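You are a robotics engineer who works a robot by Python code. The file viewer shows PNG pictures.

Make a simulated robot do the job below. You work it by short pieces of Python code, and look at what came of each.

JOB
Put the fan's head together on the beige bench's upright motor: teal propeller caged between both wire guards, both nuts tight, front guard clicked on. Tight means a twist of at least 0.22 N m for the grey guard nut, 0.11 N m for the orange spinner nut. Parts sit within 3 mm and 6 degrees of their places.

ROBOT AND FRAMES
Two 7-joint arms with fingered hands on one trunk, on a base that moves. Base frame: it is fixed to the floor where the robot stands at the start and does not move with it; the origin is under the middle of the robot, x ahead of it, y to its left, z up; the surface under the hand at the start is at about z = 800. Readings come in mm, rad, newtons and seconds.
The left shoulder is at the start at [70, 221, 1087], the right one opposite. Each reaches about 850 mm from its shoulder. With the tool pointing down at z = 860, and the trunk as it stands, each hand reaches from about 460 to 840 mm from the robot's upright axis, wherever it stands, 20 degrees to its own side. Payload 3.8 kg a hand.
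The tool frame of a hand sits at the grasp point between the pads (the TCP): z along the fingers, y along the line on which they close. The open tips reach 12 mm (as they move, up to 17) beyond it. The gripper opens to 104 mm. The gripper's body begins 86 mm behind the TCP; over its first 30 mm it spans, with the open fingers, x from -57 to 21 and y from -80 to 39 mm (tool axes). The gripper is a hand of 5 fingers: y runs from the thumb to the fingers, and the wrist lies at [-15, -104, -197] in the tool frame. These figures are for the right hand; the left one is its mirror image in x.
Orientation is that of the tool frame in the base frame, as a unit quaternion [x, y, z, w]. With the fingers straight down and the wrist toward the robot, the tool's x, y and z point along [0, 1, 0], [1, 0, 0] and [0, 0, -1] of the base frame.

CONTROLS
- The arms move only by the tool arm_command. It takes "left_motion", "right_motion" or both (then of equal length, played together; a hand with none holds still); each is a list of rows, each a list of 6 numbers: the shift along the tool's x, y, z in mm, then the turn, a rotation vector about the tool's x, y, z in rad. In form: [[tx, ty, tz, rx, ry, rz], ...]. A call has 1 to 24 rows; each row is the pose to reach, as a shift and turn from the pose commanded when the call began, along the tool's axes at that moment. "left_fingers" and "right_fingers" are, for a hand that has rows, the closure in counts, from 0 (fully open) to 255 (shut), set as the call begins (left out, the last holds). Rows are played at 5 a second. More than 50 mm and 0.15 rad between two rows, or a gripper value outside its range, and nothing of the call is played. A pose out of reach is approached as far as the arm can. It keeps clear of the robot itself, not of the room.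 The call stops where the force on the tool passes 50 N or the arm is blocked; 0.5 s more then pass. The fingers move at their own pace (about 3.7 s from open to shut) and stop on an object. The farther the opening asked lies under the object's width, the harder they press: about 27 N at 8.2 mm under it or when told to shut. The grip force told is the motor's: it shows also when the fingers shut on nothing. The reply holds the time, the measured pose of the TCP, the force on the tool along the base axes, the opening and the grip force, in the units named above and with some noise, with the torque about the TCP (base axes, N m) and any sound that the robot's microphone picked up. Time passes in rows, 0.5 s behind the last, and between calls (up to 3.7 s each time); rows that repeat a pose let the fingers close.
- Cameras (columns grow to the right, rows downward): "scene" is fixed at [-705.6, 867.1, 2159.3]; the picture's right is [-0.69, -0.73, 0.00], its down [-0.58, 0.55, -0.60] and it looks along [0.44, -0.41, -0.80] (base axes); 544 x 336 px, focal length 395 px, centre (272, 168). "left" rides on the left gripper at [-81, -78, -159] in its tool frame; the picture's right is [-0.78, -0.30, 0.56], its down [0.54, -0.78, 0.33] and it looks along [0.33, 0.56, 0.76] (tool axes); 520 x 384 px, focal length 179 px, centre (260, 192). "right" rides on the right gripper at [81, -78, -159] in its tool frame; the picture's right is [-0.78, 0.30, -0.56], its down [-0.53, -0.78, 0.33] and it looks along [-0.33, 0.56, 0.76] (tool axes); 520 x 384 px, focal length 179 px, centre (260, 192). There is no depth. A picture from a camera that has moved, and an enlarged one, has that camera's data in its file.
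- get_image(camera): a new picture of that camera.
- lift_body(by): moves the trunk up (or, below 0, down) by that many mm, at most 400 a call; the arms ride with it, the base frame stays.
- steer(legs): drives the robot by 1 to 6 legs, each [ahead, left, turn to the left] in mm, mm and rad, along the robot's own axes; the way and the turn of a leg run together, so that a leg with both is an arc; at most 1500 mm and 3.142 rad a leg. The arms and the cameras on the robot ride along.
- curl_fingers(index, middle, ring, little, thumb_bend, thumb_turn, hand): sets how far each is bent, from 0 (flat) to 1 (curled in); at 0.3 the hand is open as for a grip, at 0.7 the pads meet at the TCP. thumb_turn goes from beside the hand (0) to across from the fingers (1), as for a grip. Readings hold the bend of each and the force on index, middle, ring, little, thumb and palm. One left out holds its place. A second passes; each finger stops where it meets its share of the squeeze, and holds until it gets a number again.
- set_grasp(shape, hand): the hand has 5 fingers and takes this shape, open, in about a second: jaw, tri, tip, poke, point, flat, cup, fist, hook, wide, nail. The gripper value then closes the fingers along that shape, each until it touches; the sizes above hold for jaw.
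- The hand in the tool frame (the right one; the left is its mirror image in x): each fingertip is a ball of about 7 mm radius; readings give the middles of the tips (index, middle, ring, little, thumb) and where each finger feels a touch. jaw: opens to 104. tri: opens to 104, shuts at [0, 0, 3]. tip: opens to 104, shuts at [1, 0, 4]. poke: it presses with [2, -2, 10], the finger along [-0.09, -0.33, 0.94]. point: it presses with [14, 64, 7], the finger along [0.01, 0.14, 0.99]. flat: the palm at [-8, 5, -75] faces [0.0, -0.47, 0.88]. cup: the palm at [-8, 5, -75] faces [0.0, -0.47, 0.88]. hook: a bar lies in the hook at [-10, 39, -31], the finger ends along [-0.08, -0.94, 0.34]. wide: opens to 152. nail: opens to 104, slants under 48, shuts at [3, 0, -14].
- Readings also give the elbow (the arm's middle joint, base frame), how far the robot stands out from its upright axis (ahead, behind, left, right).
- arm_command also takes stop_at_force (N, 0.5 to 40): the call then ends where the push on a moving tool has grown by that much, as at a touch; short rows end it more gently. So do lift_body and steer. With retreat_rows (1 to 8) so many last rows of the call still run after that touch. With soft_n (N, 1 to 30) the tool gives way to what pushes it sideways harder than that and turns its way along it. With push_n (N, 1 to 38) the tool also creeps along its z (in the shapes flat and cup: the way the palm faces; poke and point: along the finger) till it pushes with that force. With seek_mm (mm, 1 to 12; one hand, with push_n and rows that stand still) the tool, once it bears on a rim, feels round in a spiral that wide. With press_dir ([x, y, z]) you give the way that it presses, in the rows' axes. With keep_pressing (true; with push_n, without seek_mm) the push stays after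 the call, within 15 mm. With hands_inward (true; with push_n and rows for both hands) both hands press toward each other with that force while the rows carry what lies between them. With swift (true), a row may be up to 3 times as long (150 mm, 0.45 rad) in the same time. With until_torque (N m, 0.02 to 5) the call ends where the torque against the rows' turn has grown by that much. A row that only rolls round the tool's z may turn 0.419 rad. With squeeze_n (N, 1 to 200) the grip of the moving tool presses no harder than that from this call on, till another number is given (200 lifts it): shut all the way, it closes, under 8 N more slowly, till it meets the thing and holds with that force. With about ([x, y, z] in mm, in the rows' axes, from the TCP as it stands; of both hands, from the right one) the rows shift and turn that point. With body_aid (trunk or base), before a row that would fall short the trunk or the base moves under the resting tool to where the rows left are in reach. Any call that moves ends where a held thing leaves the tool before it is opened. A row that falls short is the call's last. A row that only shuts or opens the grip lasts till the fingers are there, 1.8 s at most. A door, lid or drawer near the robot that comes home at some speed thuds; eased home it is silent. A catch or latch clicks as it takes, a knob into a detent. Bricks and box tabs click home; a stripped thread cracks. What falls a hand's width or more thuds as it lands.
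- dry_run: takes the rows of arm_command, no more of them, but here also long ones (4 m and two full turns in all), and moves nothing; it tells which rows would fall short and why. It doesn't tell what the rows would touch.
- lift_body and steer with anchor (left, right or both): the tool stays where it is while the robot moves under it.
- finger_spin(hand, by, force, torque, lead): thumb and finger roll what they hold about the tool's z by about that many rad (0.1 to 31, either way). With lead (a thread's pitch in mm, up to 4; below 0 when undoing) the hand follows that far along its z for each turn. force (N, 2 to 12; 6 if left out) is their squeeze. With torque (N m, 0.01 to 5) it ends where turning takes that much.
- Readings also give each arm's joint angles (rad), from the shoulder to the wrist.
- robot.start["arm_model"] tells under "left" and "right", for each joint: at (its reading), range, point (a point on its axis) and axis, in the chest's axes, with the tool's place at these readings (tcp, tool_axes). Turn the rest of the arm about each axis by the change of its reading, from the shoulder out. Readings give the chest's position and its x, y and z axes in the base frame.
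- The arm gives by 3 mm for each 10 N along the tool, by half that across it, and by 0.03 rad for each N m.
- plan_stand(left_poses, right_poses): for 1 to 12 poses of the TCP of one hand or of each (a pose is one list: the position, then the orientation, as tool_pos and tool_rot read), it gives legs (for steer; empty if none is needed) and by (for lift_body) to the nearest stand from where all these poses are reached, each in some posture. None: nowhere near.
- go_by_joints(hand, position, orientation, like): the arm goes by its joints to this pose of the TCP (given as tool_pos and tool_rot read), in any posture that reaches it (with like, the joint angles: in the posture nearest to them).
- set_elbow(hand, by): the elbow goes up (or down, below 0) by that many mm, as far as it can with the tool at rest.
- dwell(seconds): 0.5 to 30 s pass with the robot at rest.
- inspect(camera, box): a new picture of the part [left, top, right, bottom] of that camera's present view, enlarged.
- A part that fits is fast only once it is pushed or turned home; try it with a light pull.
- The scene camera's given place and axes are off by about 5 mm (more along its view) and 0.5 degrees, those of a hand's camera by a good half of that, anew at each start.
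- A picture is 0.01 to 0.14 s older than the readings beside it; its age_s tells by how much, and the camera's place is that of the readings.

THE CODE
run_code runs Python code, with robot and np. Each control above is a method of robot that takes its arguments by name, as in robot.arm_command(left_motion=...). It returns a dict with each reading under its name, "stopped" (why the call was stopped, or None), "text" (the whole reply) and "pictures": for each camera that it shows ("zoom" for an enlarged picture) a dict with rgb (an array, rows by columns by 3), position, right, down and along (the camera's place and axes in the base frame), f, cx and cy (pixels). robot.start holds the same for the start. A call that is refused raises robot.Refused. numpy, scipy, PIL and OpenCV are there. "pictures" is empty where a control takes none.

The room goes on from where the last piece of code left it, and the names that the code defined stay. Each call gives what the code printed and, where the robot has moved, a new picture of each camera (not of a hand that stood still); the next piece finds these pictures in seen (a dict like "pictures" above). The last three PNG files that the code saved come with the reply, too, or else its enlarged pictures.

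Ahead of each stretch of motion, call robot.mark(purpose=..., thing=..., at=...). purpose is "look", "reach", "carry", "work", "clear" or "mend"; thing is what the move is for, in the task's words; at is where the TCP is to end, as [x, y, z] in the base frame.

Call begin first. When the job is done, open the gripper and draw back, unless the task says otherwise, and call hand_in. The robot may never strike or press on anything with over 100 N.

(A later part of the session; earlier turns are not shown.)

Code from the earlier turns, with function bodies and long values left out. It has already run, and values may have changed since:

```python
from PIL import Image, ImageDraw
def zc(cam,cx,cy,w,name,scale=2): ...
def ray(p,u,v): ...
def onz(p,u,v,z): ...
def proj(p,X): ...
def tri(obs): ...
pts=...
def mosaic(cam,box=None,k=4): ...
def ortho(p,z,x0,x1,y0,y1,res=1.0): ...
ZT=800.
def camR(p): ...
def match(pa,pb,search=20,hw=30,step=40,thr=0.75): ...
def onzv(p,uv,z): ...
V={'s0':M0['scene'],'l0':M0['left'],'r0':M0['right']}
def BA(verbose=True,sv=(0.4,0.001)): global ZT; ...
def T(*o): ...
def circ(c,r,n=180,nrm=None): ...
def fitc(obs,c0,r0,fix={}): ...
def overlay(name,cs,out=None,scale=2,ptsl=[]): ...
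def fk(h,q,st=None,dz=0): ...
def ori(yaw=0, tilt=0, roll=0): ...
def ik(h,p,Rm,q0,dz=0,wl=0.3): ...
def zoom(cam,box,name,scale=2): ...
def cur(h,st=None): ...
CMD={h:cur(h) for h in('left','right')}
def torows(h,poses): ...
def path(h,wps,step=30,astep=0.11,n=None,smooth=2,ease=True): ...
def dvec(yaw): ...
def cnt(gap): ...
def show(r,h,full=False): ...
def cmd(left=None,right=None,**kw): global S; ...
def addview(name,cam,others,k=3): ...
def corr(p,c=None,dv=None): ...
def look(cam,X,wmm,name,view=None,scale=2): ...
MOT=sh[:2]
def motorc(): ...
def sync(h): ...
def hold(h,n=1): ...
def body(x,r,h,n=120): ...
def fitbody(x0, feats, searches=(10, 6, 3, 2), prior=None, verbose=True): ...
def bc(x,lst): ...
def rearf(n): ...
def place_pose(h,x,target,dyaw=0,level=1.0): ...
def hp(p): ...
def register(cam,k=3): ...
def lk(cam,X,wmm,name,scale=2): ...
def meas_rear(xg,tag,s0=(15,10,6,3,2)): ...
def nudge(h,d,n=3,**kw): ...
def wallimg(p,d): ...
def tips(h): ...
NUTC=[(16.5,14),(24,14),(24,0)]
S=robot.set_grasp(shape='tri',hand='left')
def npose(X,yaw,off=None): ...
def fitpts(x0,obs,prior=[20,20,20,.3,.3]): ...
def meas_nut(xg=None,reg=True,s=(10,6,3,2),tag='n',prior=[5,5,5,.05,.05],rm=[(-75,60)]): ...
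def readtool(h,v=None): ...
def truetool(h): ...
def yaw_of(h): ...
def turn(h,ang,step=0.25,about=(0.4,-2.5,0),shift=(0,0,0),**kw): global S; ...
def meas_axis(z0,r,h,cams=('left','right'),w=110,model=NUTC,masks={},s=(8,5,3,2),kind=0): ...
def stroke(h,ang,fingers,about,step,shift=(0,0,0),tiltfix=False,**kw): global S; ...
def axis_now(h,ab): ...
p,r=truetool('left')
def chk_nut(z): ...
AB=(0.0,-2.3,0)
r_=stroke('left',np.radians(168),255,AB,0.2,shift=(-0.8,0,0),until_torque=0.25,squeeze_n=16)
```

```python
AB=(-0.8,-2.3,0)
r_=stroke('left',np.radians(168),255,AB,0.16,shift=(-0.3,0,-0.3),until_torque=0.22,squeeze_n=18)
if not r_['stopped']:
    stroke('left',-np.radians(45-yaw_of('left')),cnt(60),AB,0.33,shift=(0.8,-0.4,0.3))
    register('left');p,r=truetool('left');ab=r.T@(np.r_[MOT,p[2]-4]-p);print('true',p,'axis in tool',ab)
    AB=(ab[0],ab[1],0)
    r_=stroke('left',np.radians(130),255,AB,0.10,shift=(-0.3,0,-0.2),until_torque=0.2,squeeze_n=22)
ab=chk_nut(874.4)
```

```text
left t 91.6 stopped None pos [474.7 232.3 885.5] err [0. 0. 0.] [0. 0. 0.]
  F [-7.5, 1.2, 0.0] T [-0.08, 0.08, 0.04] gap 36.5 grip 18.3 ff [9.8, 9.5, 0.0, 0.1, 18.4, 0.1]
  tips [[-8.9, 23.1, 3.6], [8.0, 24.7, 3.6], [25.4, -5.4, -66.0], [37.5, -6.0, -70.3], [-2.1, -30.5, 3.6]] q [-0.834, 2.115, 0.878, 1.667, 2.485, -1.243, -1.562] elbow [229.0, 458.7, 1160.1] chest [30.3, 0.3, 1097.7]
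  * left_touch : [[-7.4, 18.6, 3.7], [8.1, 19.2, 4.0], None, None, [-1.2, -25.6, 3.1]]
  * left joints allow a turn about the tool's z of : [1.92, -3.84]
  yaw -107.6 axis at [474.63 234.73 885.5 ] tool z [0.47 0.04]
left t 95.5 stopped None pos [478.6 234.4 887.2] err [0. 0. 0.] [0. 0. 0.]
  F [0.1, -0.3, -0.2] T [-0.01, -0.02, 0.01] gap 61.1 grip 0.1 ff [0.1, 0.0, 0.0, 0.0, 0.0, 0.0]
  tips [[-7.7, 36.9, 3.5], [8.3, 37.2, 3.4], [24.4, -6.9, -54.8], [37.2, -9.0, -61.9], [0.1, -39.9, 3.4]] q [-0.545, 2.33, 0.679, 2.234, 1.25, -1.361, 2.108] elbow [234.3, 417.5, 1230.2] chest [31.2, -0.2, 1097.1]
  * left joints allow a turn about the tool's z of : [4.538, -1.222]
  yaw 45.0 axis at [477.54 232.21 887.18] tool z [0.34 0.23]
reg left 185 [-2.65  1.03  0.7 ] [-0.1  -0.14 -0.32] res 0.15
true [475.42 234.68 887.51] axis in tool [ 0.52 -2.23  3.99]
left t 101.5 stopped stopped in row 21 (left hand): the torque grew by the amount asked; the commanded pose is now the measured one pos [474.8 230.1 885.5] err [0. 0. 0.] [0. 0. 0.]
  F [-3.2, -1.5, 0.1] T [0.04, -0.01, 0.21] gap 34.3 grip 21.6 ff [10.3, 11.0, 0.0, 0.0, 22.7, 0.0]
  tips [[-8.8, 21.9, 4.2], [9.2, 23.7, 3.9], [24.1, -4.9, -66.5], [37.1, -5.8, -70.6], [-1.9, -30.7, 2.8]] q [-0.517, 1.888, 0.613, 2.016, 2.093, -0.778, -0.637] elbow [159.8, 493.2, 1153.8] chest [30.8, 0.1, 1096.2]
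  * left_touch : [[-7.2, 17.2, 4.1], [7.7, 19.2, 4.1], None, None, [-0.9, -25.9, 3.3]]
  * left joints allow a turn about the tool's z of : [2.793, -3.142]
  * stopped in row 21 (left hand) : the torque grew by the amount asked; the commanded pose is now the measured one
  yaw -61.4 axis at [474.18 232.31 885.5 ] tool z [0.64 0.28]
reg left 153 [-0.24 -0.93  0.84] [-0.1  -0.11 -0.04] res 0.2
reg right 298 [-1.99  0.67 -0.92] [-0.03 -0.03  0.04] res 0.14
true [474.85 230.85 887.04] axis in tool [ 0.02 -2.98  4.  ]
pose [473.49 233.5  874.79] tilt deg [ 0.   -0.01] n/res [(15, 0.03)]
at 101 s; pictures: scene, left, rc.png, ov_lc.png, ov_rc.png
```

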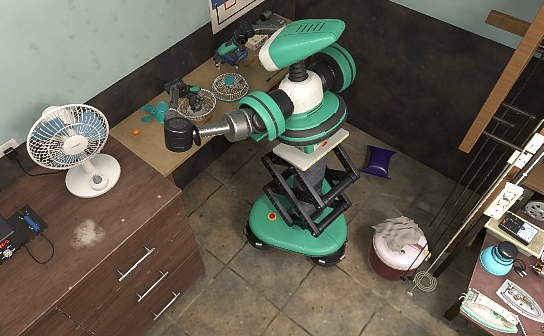

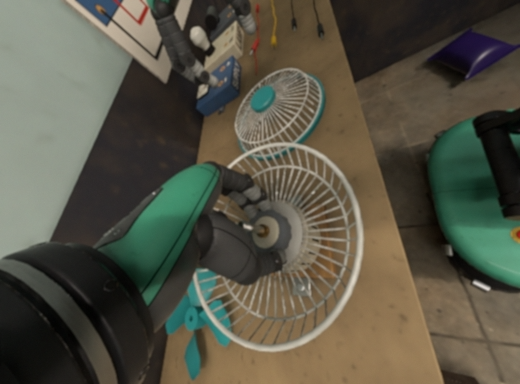

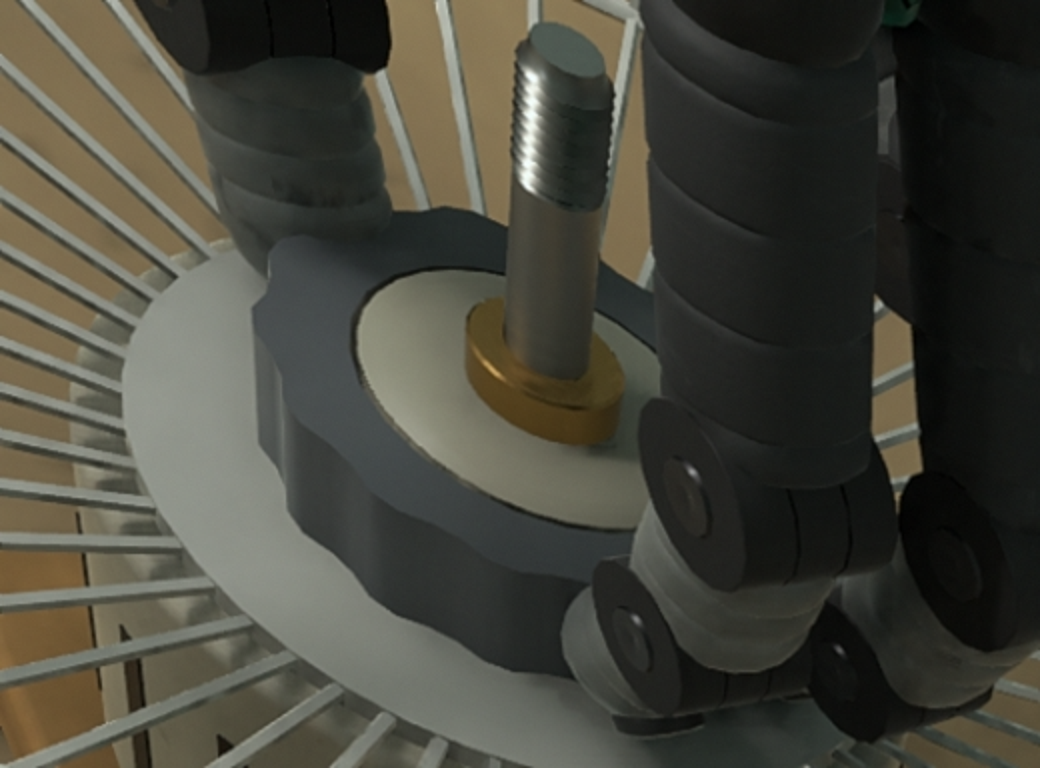

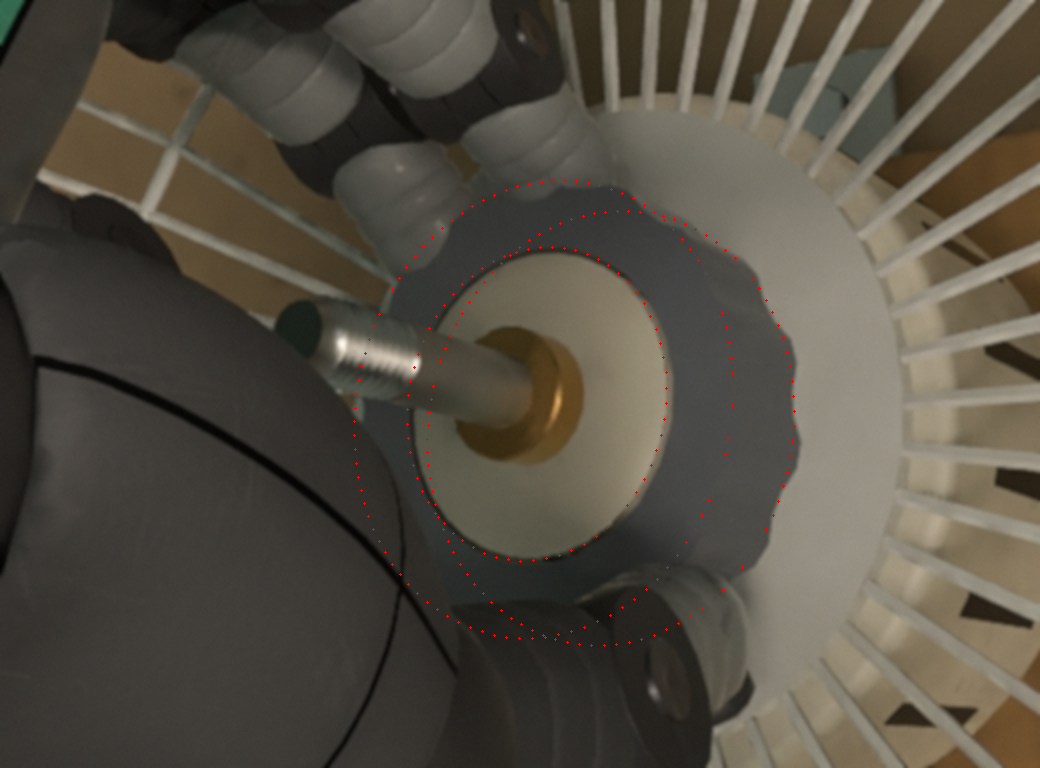

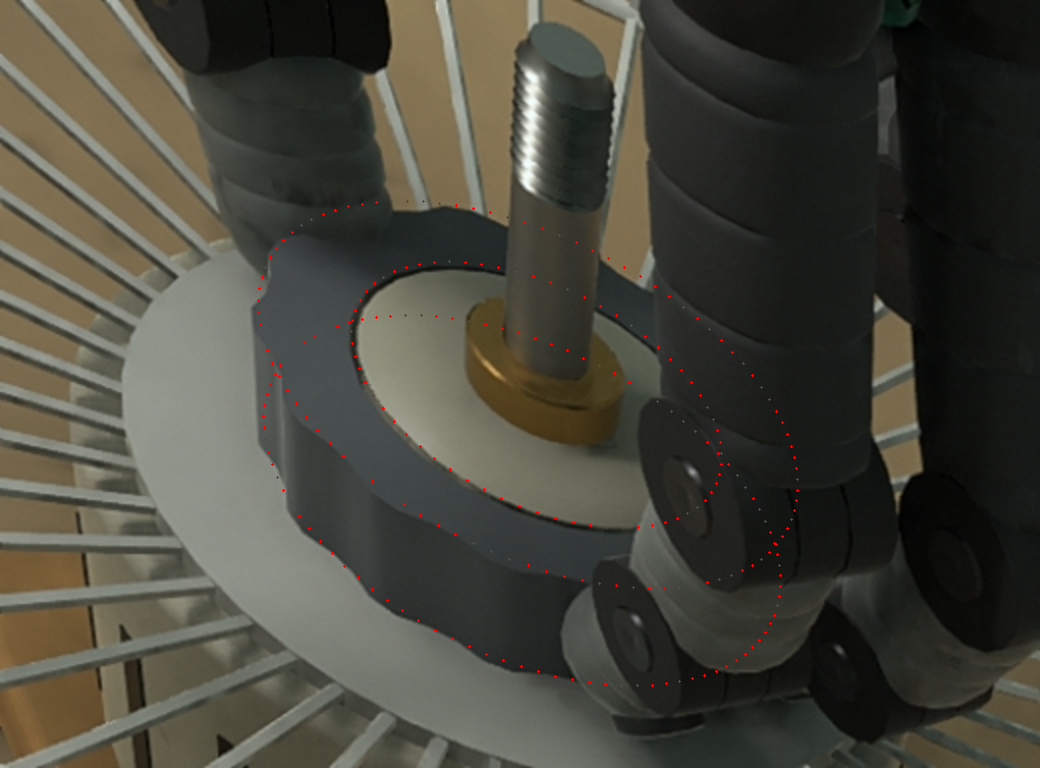

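```python
turn('left',0.4,step=0.04,about=(0,-3,0),until_torque=0.11)
lk('right',np.r_[MOT,890],110,'rc2')
print(S['text'])
```

```text
left t 102.4 stopped stopped in row 3 (left hand): the torque grew by the amount asked; the commanded pose is now the measured one pos [474.4 230.  885.5] err [0. 0. 0.] [0. 0. 0.]
  F [-3.6, -1.0, 1.6] T [0.01, 0.01, 0.27] gap 34.7 grip 21.8 ff [9.9, 11.1, 0.0, 0.0, 23.1, 0.1]
  tips [[-8.8, 21.9, 4.2], [9.2, 23.7, 3.9], [24.1, -4.9, -66.5], [37.1, -5.8, -70.6], [-1.9, -30.7, 2.8]] q [-0.534, 1.892, 0.628, 2.002, 2.126, -0.794, -0.703] elbow [162.1, 493.6, 1152.5] chest [30.9, 0.3, 1096.2]
  * left_touch : [[-6.9, 18.4, 4.0], [8.6, 19.1, 4.6], None, None, [-1.5, -26.0, 3.1]]
  * left joints allow a turn about the tool's z of : [2.793, -3.142]
  * stopped in row 3 (left hand) : the torque grew by the amount asked; the commanded pose is now the measured one
  yaw -63.8 axis at [473.07 232.69 885.49] tool z [ 0.02  0.01 -1.  ]
t: 102.4
left_tool_pos: [474.4, 230.0, 885.5]
left_tool_rot: [0.974, 0.227, 0.009, -0.001]
left_ft_force: [-3.6, -1.0, 1.6]
left_wrist_torque: [0.01, 0.01, 0.27]
left_finger_gap: 34.7
left_gripper_force: 21.8
left_shape: tri
left_bend: [0.58, 0.58, 1.0, 1.0, 0.55, 1.0]
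left_finger forces: [9.9, 11.1, 0.0, 0.0, 23.1, 0.1]
left_fingertips: [[-8.8, 21.9, 4.2], [9.2, 23.7, 3.9], [24.1, -4.9, -66.5], [37.1, -5.8, -70.6], [-1.9, -30.7, 2.8]]
left_touch: [[-6.9, 18.4, 4.0], [8.6, 19.1, 4.6], -, -, [-1.5, -26.0, 3.1]]
left_joint angles: [-0.534, 1.892, 0.628, 2.002, 2.126, -0.794, -0.703]
left_elbow: [162.1, 493.6, 1152.5]
right_tool_pos: [528.7, -3.1, 942.3]
right_tool_rot: [0.384, 0.923, 0.0, -0.001]
right_ft_force: [1.0, 0.1, 0.0]
right_wrist_torque: [0.01, -0.01, 0.01]
right_finger_gap: 71.0
right_gripper_force: 0.1
right_shape: jaw
right_bend: [0.43, 0.42, 0.42, 0.43, 0.43, 0.99]
right_finger forces: [0.0, 0.0, 0.0, 0.0, 0.0, 0.0]
right_fingertips: [[6.2, 43.3, 3.6], [-10.7, 43.0, 4.8], [-26.9, 44.0, -0.7], [-41.7, 45.2, -14.3], [0.3, -43.6, 2.9]]
right_joint angles: [1.587, 0.621, -1.204, 1.855, -1.911, 1.258, -2.73]
right_elbow: [321.1, -369.7, 1049.3]
left joints allow a turn about the tool's z of: [2.793, -3.142]
trunk travel left (down, up): [-173.0, 284.0]
robot x, y, heading: [1.0, 1.5, -0.0]
stands out: [601.0, 332.0, 568.0, 440.0]
chest position: [30.9, 0.3, 1096.2]
chest axes: [[0.9779, 0.0, -0.2093], [0.0, 1.0, 0.0], [0.2093, 0.0, 0.9779]]
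stopped in row 3 (left hand): the torque grew by the amount asked; the commanded pose is now the measured one
at 102 s; pictures: scene, rc2.png
```

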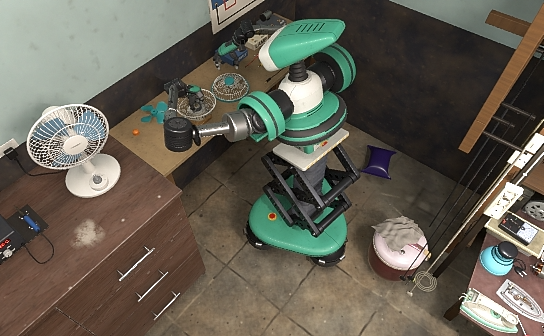

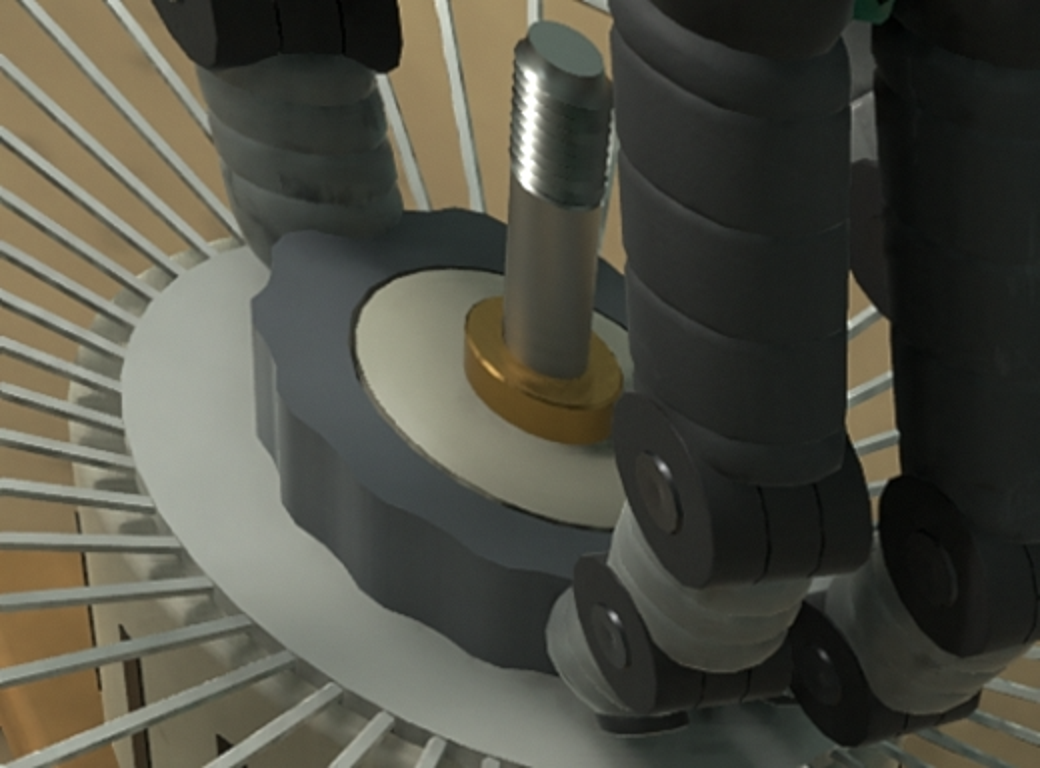

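```python
turn('left',0.3,step=0.03,about=(0,-3,0),until_torque=0.10)
PR=T(*pts['prop'])[0];print(PR)
# blade corners seen at the start
for nm,o in {'A root top':[('l_prop',563,245),('r_prop',463,362)],'A c1':[('l_prop',615,105),('r_prop',762,391)],'A c2':[('l_prop',657,62),('r_prop',852,425)],'A c3':[('l_prop',723,54),('r_prop',878,497)],
 'A c4':[('l_prop',838,165),('r_prop',768,679)],'A c5':[('l_prop',837,235),('r_prop',652,695)],'A c6':[('l_prop',780,272),('r_prop',560,645)],'A root low':[('l_prop',610,315),('r_prop',430,465)],
 'B root top':[('l_prop',582,320),('r_prop',288,410),('s_prop',695,179)],'B c1':[('l_prop',748,330),('r_prop',297,608)],'B c2':[('l_prop',792,358),('r_prop',245,674)]}.items():
    X,e=T(*o);d=X[:2]-PR[:2];print(nm,'r %.1f az %.0f h %.1f'%(np.linalg.norm(d),np.degrees(np.arctan2(d[1],d[0])),X[2]-ZT),e)
im=np.hstack([ortho(corr(V[n]),ZT+14,PR[0]-90,PR[0]+90,PR[1]-90,PR[1]+90,0.3) for n in('l0','r0')]);Image.fromarray(im).save('prop_top.png')
```

```text
left t 103.5 stopped stopped in row 3 (left hand): the torque grew by the amount asked; the commanded pose is now the measured one pos [474.8 231.4 886.4] err [0. 0. 0.] [0. 0. 0.]
  F [-2.0, -1.1, 1.0] T [0.01, 0.0, 0.39] gap 34.5 grip 22.4 ff [10.0, 12.8, 0.0, 0.0, 23.8, 0.0]
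  tips [[-8.6, 23.4, 4.0], [8.3, 24.1, 4.1], [24.1, -4.9, -66.5], [37.1, -5.8, -70.6], [-1.3, -30.6, 3.2]] q [-0.543, 1.89, 0.635, 1.997, 2.142, -0.803, -0.738] elbow [162.5, 492.8, 1151.5] chest [30.9, 0.2, 1096.2]
  * left_touch : [[-7.7, 18.6, 4.2], [8.4, 19.5, 4.0], None, None, [-0.2, -26.1, 2.8]]
  * left joints allow a turn about the tool's z of : [2.618, -3.142]
  * stopped in row 3 (left hand) : the torque grew by the amount asked; the commanded pose is now the measured one
  yaw -65.3 axis at [473.55 234.13 886.39] tool z [ 0.02  0.   -1.  ]
[642.35 366.4  823.6 ]
A root top r 17.5 az -57 h 19.3 [0.4 0.4]
A c1 r 55.5 az -52 h 20.0 [0.2 0.2]
A c2 r 68.1 az -56 h 20.1 [0. 0.]
A c3 r 74.1 az -68 h 19.4 [0.1 0.1]
A c4 r 74.8 az -96 h 3.8 [1. 1.]
A c5 r 68.0 az -108 h 0.8 [0.1 0.1]
A c6 r 54.6 az -113 h 1.8 [0.1 0.1]
A root low r 15.6 az -104 h 2.2 [0. 0.]
B root top r 15.8 az -149 h 19.4 [0.2 0.1 0.3]
B c1 r 55.1 az -142 h 20.1 [0.3 0.3]
B c2 r 67.6 az -146 h 19.4 [0. 0.]
at 103 s; pictures: scene, prop_top.png
```

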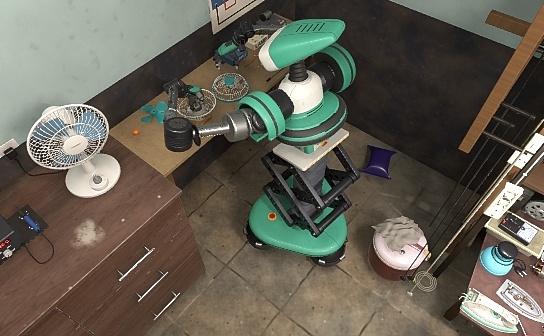

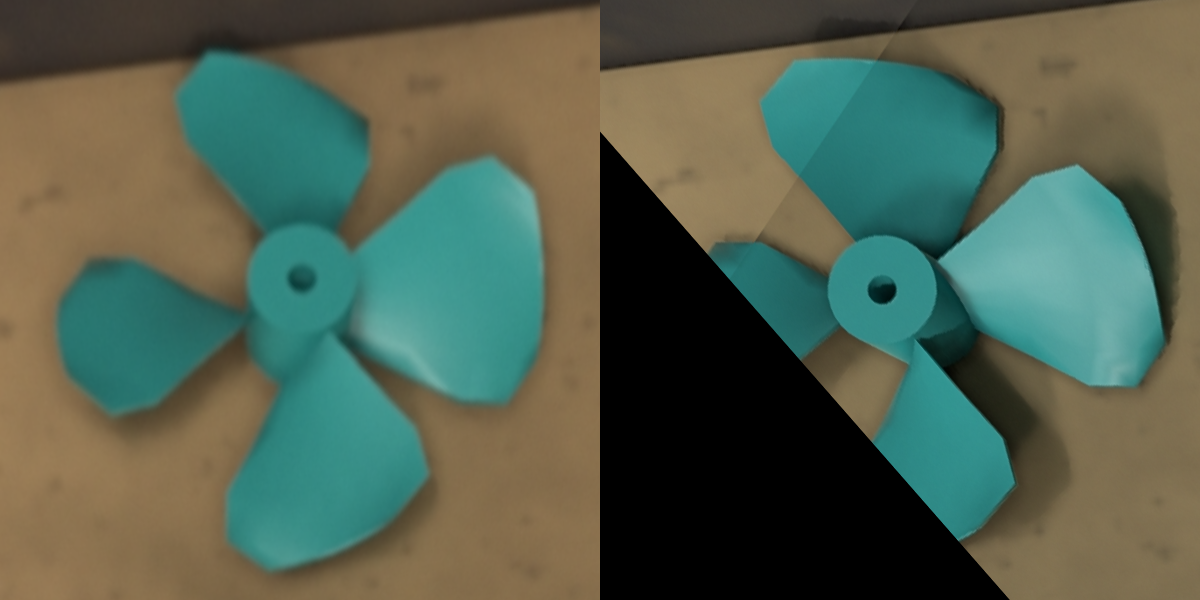

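```python
PRC=PR[:2]+[0.2,0.1]
sync('left');p,r=CMD['left']
robot.mark(purpose='clear',thing='grey guard nut',at=[500.,255.,955.])
cmd(left=hold('left')+path('left',[(p+[0,0,55],ori(-60)),(np.array([500,255,957.]),ori(-52))],step=16,smooth=1),left_fingers=cnt(62))
robot.mark(purpose='reach',thing='teal propeller',at=[float(PRC[0]),float(PRC[1]),821.])
S=robot.set_grasp(shape='tip',hand='left');sync('left')
cmd(left=path('left',[(np.r_[PRC-[22,18],935],ori(-28)),(np.r_[PRC,885],ori(-23)),(np.r_[PRC,845],ori(-23))],step=22),left_fingers=cnt(46))
HUB=[(16,22),(4.2,22),(16,0)]
def meas_hub(xg,s=(8,5,3,2),prior=[5,5,5,.05,.05],lm=[(0,360)],rm=[(0,360)],w=80):
    lk('left',xg[:3]+[0,0,18],w,'lc');lk('right',xg[:3]+[0,0,14],w+15,'rc')
    x=fitbody(xg,[('lc',4.2,22,1),('rc',4.2,22,1)],searches=s,prior=prior[:3]+[.002,.002])
    x=fitbody(x,[('lc',4.2,22,1),('rc',4.2,22,1),('lc',16,22,0,lm),('rc',16,22,0,rm)],searches=(5,3,2),prior=prior)
    for n in('lc','rc'): overlay(n,bc(x,HUB)+motorc()[2:])
    p,r=truetool('left');print('true',p,'in tool',r.T@(x[:3]-p),'off',x[:2]-MOT)
    return x
register('left');register('right')
xp=meas_hub(np.r_[PRC,ZT,0,0],prior=[5,5,.2,.002,.002])
```

```text
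left t 106.5 stopped None pos [500.8 254.9 956.3] err [ 0.8 -0.1 -0.7] [-0.33  0.25 -0.3 ]
  F [-0.7, 0.2, -0.7] T [0.0, -0.01, 0.01] gap 62.0 grip 0.0 ff [0.0, 0.0, 0.0, 0.1, 0.0, 0.0]
  tips [[-8.6, 37.9, 4.2], [9.0, 36.9, 4.5], [25.3, -6.5, -55.6], [35.9, -8.3, -61.0], [0.0, -39.2, 2.5]] q [-0.387, 1.904, 0.653, 1.918, 2.131, -0.913, -0.487] elbow [154.1, 490.7, 1168.0] chest [31.5, 0.3, 1097.6]
  * left joints allow a turn about the tool's z of : [2.443, -3.142]
left t 110.8 stopped None pos [642. 368. 845.] err [-0.55  1.5   0.  ] [ 0.51  0.06 -0.26]
  F [0.1, -0.2, -0.4] T [-0.01, 0.0, 0.03] gap 46.0 grip 0.2 ff [0.1, 0.0, 0.0, 0.0, 0.0, 0.0]
  tips [[-0.1, 29.9, 3.6], [9.3, -3.4, -46.4], [24.7, -7.0, -55.0], [36.5, -8.4, -62.2], [0.3, -30.8, 2.6]] q [-0.866, 2.189, 0.672, 1.339, 2.222, -0.569, -0.391] elbow [242.4, 447.3, 1155.4] chest [31.3, 0.2, 1097.7]
  * left joints allow a turn about the tool's z of : [0.698, -0.524]
reg left 209 [-0.68 -1.29  0.06] [-0.06 -0.1   0.  ] res 0.13
reg right 271 [-1.49  0.74 -1.02] [-0.03  0.03  0.04] res 0.13
pose [642.52 366.51 801.13] tilt deg [-0.   -0.12] n/res [(70, 0.0), (68, -0.26)]
pose [642.54 366.44 801.11] tilt deg [ 0.1 -0. ] n/res [(68, -0.24), (67, -0.5), (109, 0.26), (97, 0.0)]
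true [641.04 367.22 846.77] in tool [-0.56  1.82 45.65] off [169.05 132.94]
at 111 s; pictures: scene, left, rc.png, ov_lc.png, ov_rc.png
```

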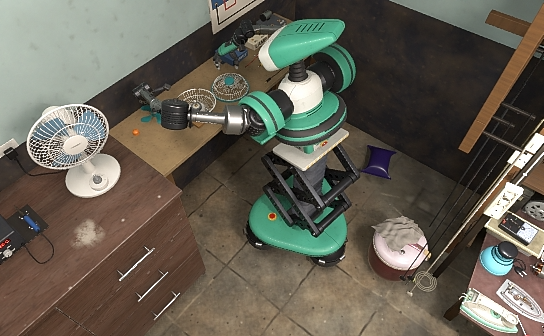

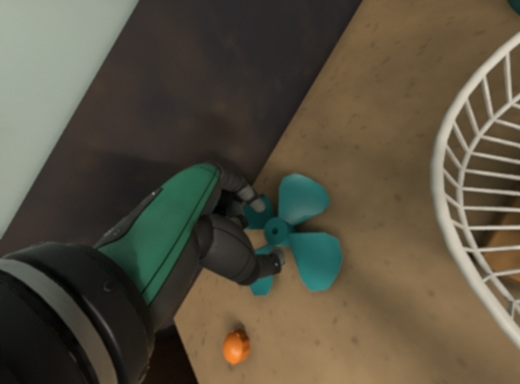

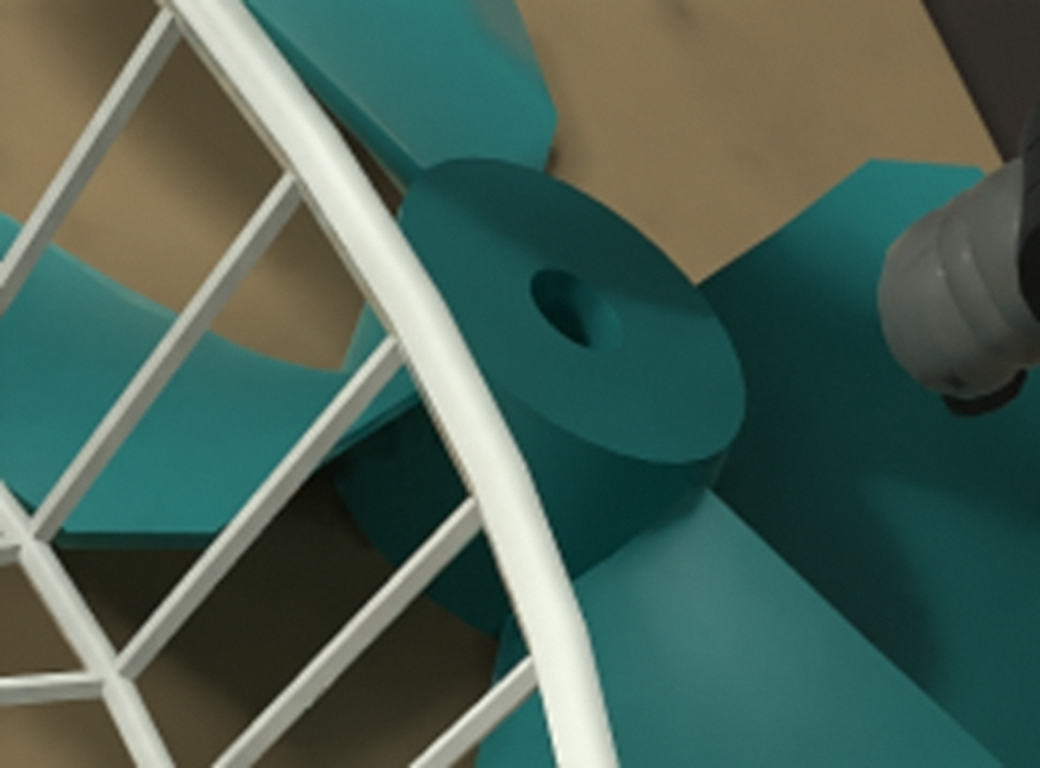

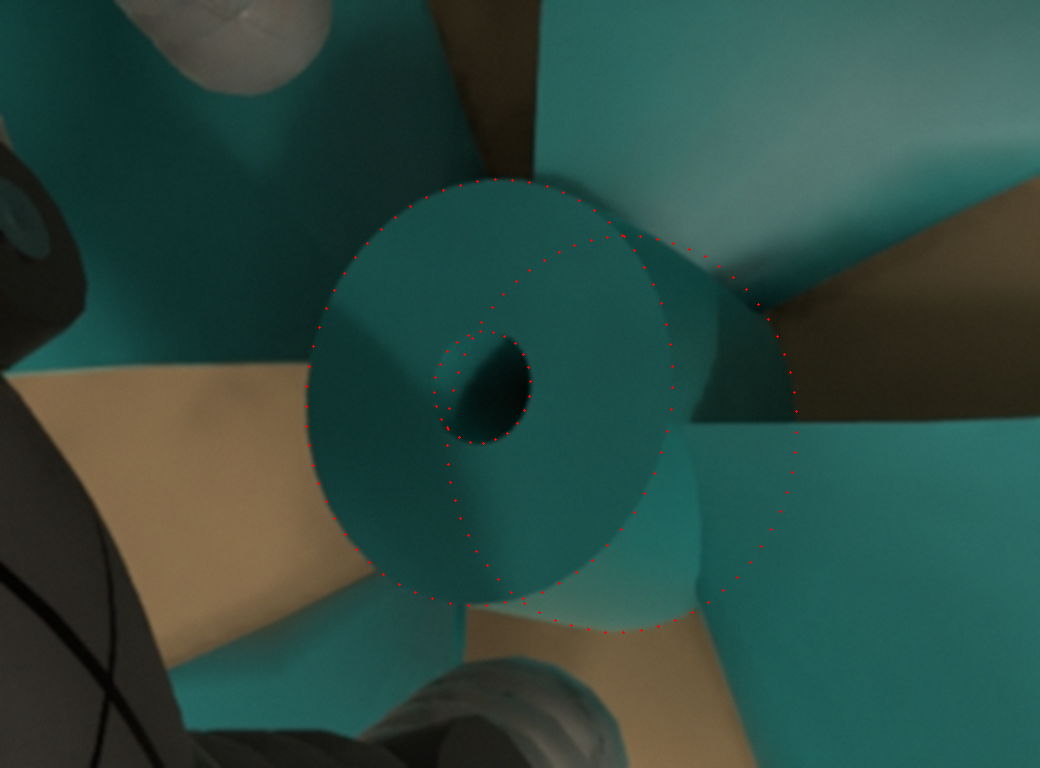

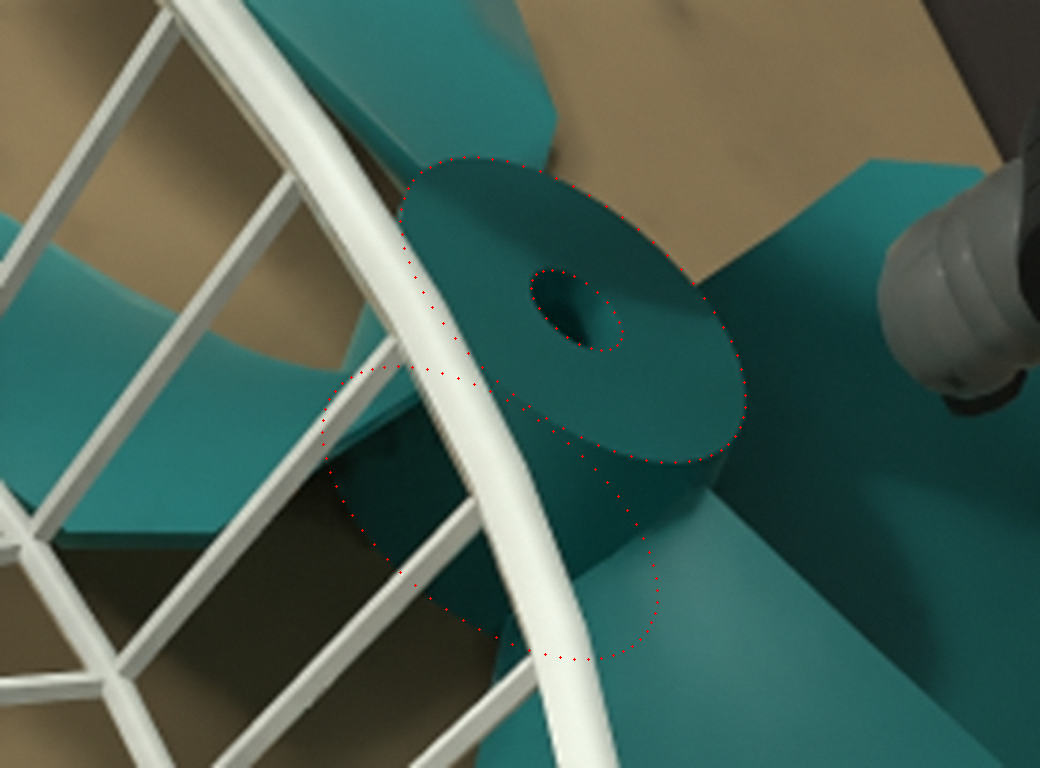

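```python
sync('left');p,r=CMD['left'];pt,_=truetool('left')
d=np.r_[xp[:2]+0.5*dvec(-23),ZT+19]-pt
cmd(left=path('left',[(p+d,ori(-23))],n=6),stop_at_force=3)
if not S['stopped']:
    cmd(left=hold('left'),left_fingers=255,squeeze_n=12)
register('left');register('right')
xp1=meas_hub(xp)
```

```text
left t 112.4 stopped None pos [643.9 366.4 819. ] err [-0.06 -0.63  0.53] [-0.16  0.03  0.41]
  F [0.0, 0.9, 0.7] T [-0.01, 0.04, -0.01] gap 45.9 grip 0.0 ff [0.1, 0.0, 0.1, 0.1, 1.0, 0.0]
  tips [[-0.1, 29.9, 3.6], [9.3, -3.4, -46.4], [24.7, -7.0, -55.0], [36.5, -8.4, -62.2], [0.3, -30.8, 2.6]] q [-0.949, 2.199, 0.7, 1.309, 2.248, -0.524, -0.419] elbow [249.3, 451.2, 1143.7] chest [31.4, 0.3, 1097.7]
  * left_touch : [None, None, None, None, [-4.0, -34.7, 12.1]]
  * left joints allow a turn about the tool's z of : [0.524, -0.349]
left t 114.5 stopped None pos [643.8 366.6 818.5] err [-0.16 -0.43  0.03] [-0.16  0.03  0.41]
  F [-0.1, 0.3, 0.6] T [0.03, 0.03, 0.01] gap 26.3 grip 12.1 ff [9.9, 0.0, 0.1, 0.0, 11.1, 0.0]
  tips [[-0.9, 21.4, 4.1], [9.2, -3.3, -53.0], [24.4, -6.4, -59.7], [36.3, -7.6, -65.4], [0.1, -18.8, 3.4]] q [-0.949, 2.199, 0.7, 1.309, 2.246, -0.522, -0.419] elbow [249.3, 451.2, 1143.7] chest [31.5, 0.3, 1097.6]
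  * left_mean force : [-0.13, 0.3, 0.56]
  * left_touch : [[-0.9, 17.6, 4.0], None, None, None, [0.5, -13.5, 3.9]]
  * right_mean force : [0.19, -0.12, 0.11]
  * left joints allow a turn about the tool's z of : [0.524, -0.349]
reg left 148 [ 0.21 -0.6   0.13] [-0.1  -0.05  0.04] res 0.13
reg right 276 [-1.23  0.46 -1.4 ] [ 0.04  0.09 -0.01] res 0.14
pose [644.47 364.97 801.7 ] tilt deg [0.01 0.01] n/res [(101, -0.27), (120, -0.02)]
pose [644.35 364.45 801.7 ] tilt deg [0.3  1.35] n/res [(101, -0.5), (120, -0.27), (108, 0.25), (92, 0.0)]
true [643.42 366.48 819.09] in tool [-1.48  1.61 17.39] off [170.86 130.95]
at 115 s; pictures: scene, left, rc.png, ov_lc.png, ov_rc.png
```

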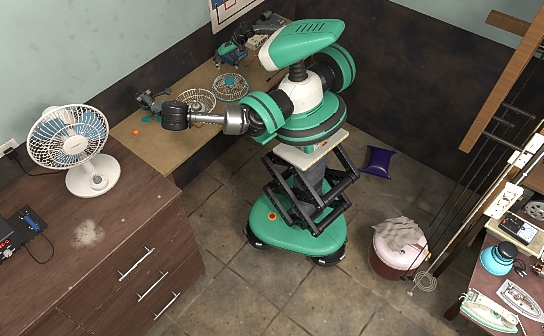

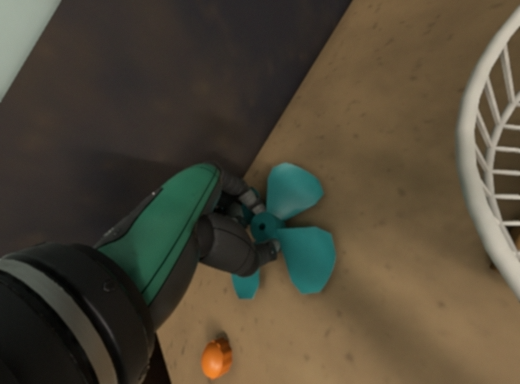

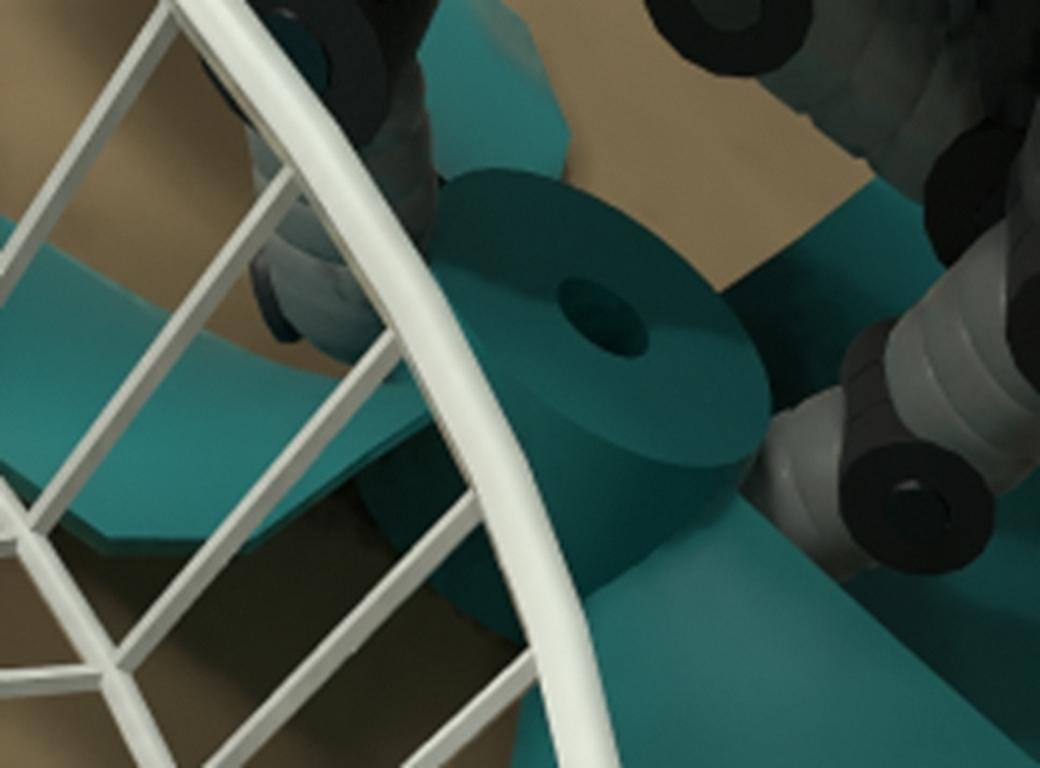

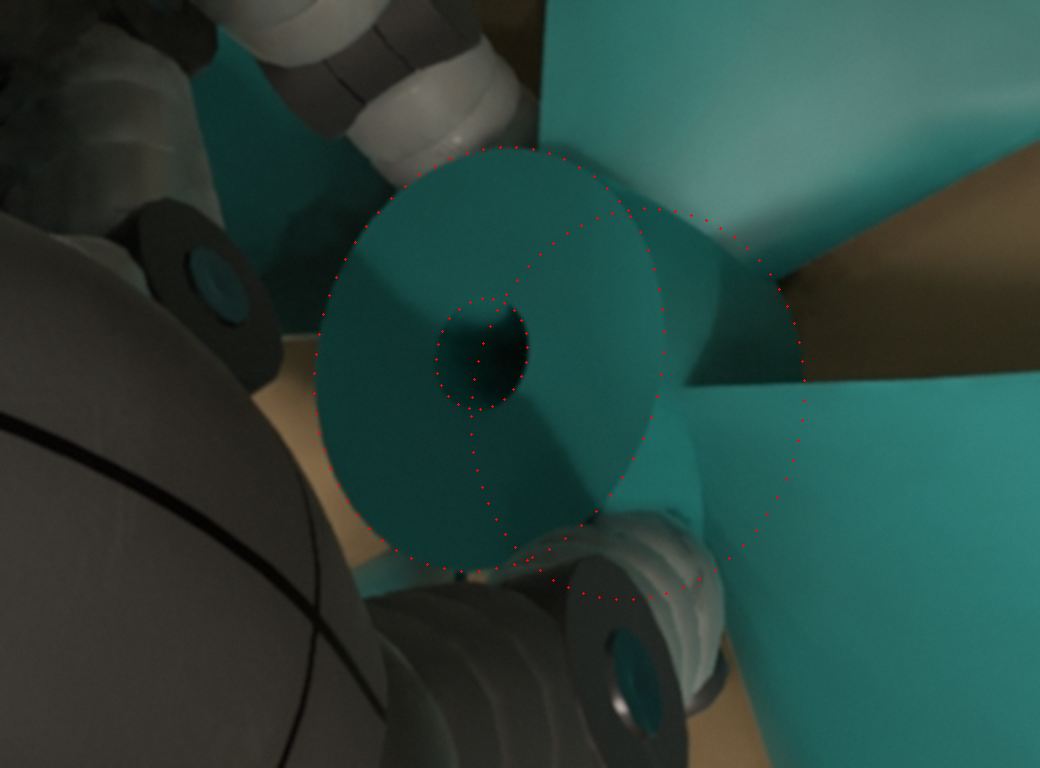

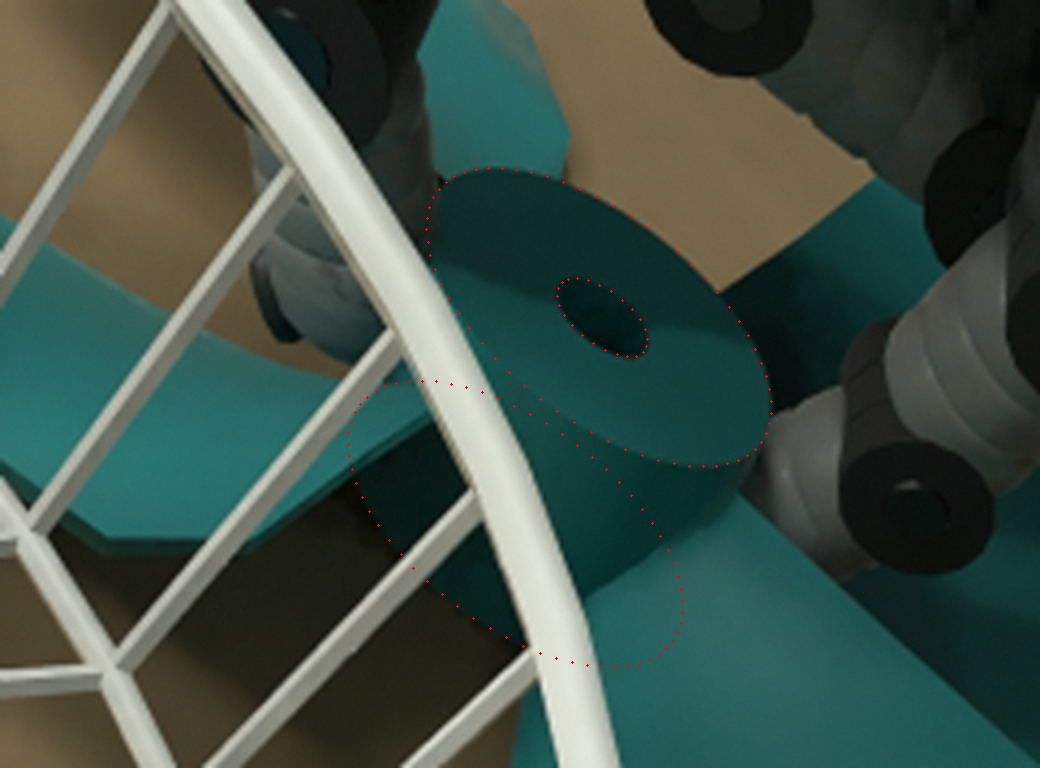

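```python
sync('left');p,r=CMD['left']
def rel(x,X,rr=None): return (p+np.array(X,float)-x[:3],r if rr is None else rr)
robot.mark(purpose='carry',thing='teal propeller',at=[float(MOT[0]),float(MOT[1]),910.])
cmd(left=path('left',[rel(xp1,[642,364,850]),rel(xp1,[625,352,925]),rel(xp1,[570,308,948]),rel(xp1,np.r_[MOT+[5,4],948]),rel(xp1,np.r_[MOT,934])],n=22,smooth=1))
OFFP=np.array([-1.5,1.6,17.4])
def mh(**k):
    register('left');register('right');pt,rt=truetool('left')
    return meas_hub(np.r_[pt+rt@OFFP,0,0],**k)
xp2=mh(s=(14,8,5,3,2))
```

```text
left t 119.3 stopped None pos [473.2 236.7 951.2] err [0.26 1.05 0.4 ] [0.   0.   0.16]
  F [0.0, 0.3, -1.2] T [-0.01, 0.02, -0.01] gap 26.1 grip 11.7 ff [9.8, 0.1, 0.1, 0.1, 10.5, 0.1]
  tips [[-0.9, 21.4, 4.1], [9.1, -2.4, -59.3], [25.0, -4.4, -65.3], [37.2, -6.3, -70.8], [0.1, -18.8, 3.4]] q [0.031, 2.011, 0.246, 2.239, 1.66, -0.74, 0.476] elbow [124.3, 482.4, 1210.3] chest [31.6, 0.3, 1097.4]
  * left_touch : [[-1.3, 17.5, 4.0], None, None, None, [1.1, -14.2, 2.8]]
  * left joints allow a turn about the tool's z of : [3.316, -2.443]
reg left 407 [ 0.78 -0.85  0.44] [-0.07 -0.06 -0.01] res 0.15
reg right 300 [-1.42  0.45 -1.26] [ 0.03  0.05 -0.02] res 0.13
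pose [474.7  235.47 934.41] tilt deg [-0.12 -0.01] n/res [(120, -0.32), (31, 0.08)]
pose [474.74 234.81 934.36] tilt deg [-0.09  1.65] n/res [(120, -0.48), (31, 0.07), (91, 0.02), (38, -0.32)]
true [472.77 236.4  953.  ] in tool [-0.69  2.35 18.65] off [1.25 1.32]
at 119 s; pictures: scene, left, rc.png, ov_lc.png, ov_rc.png
```

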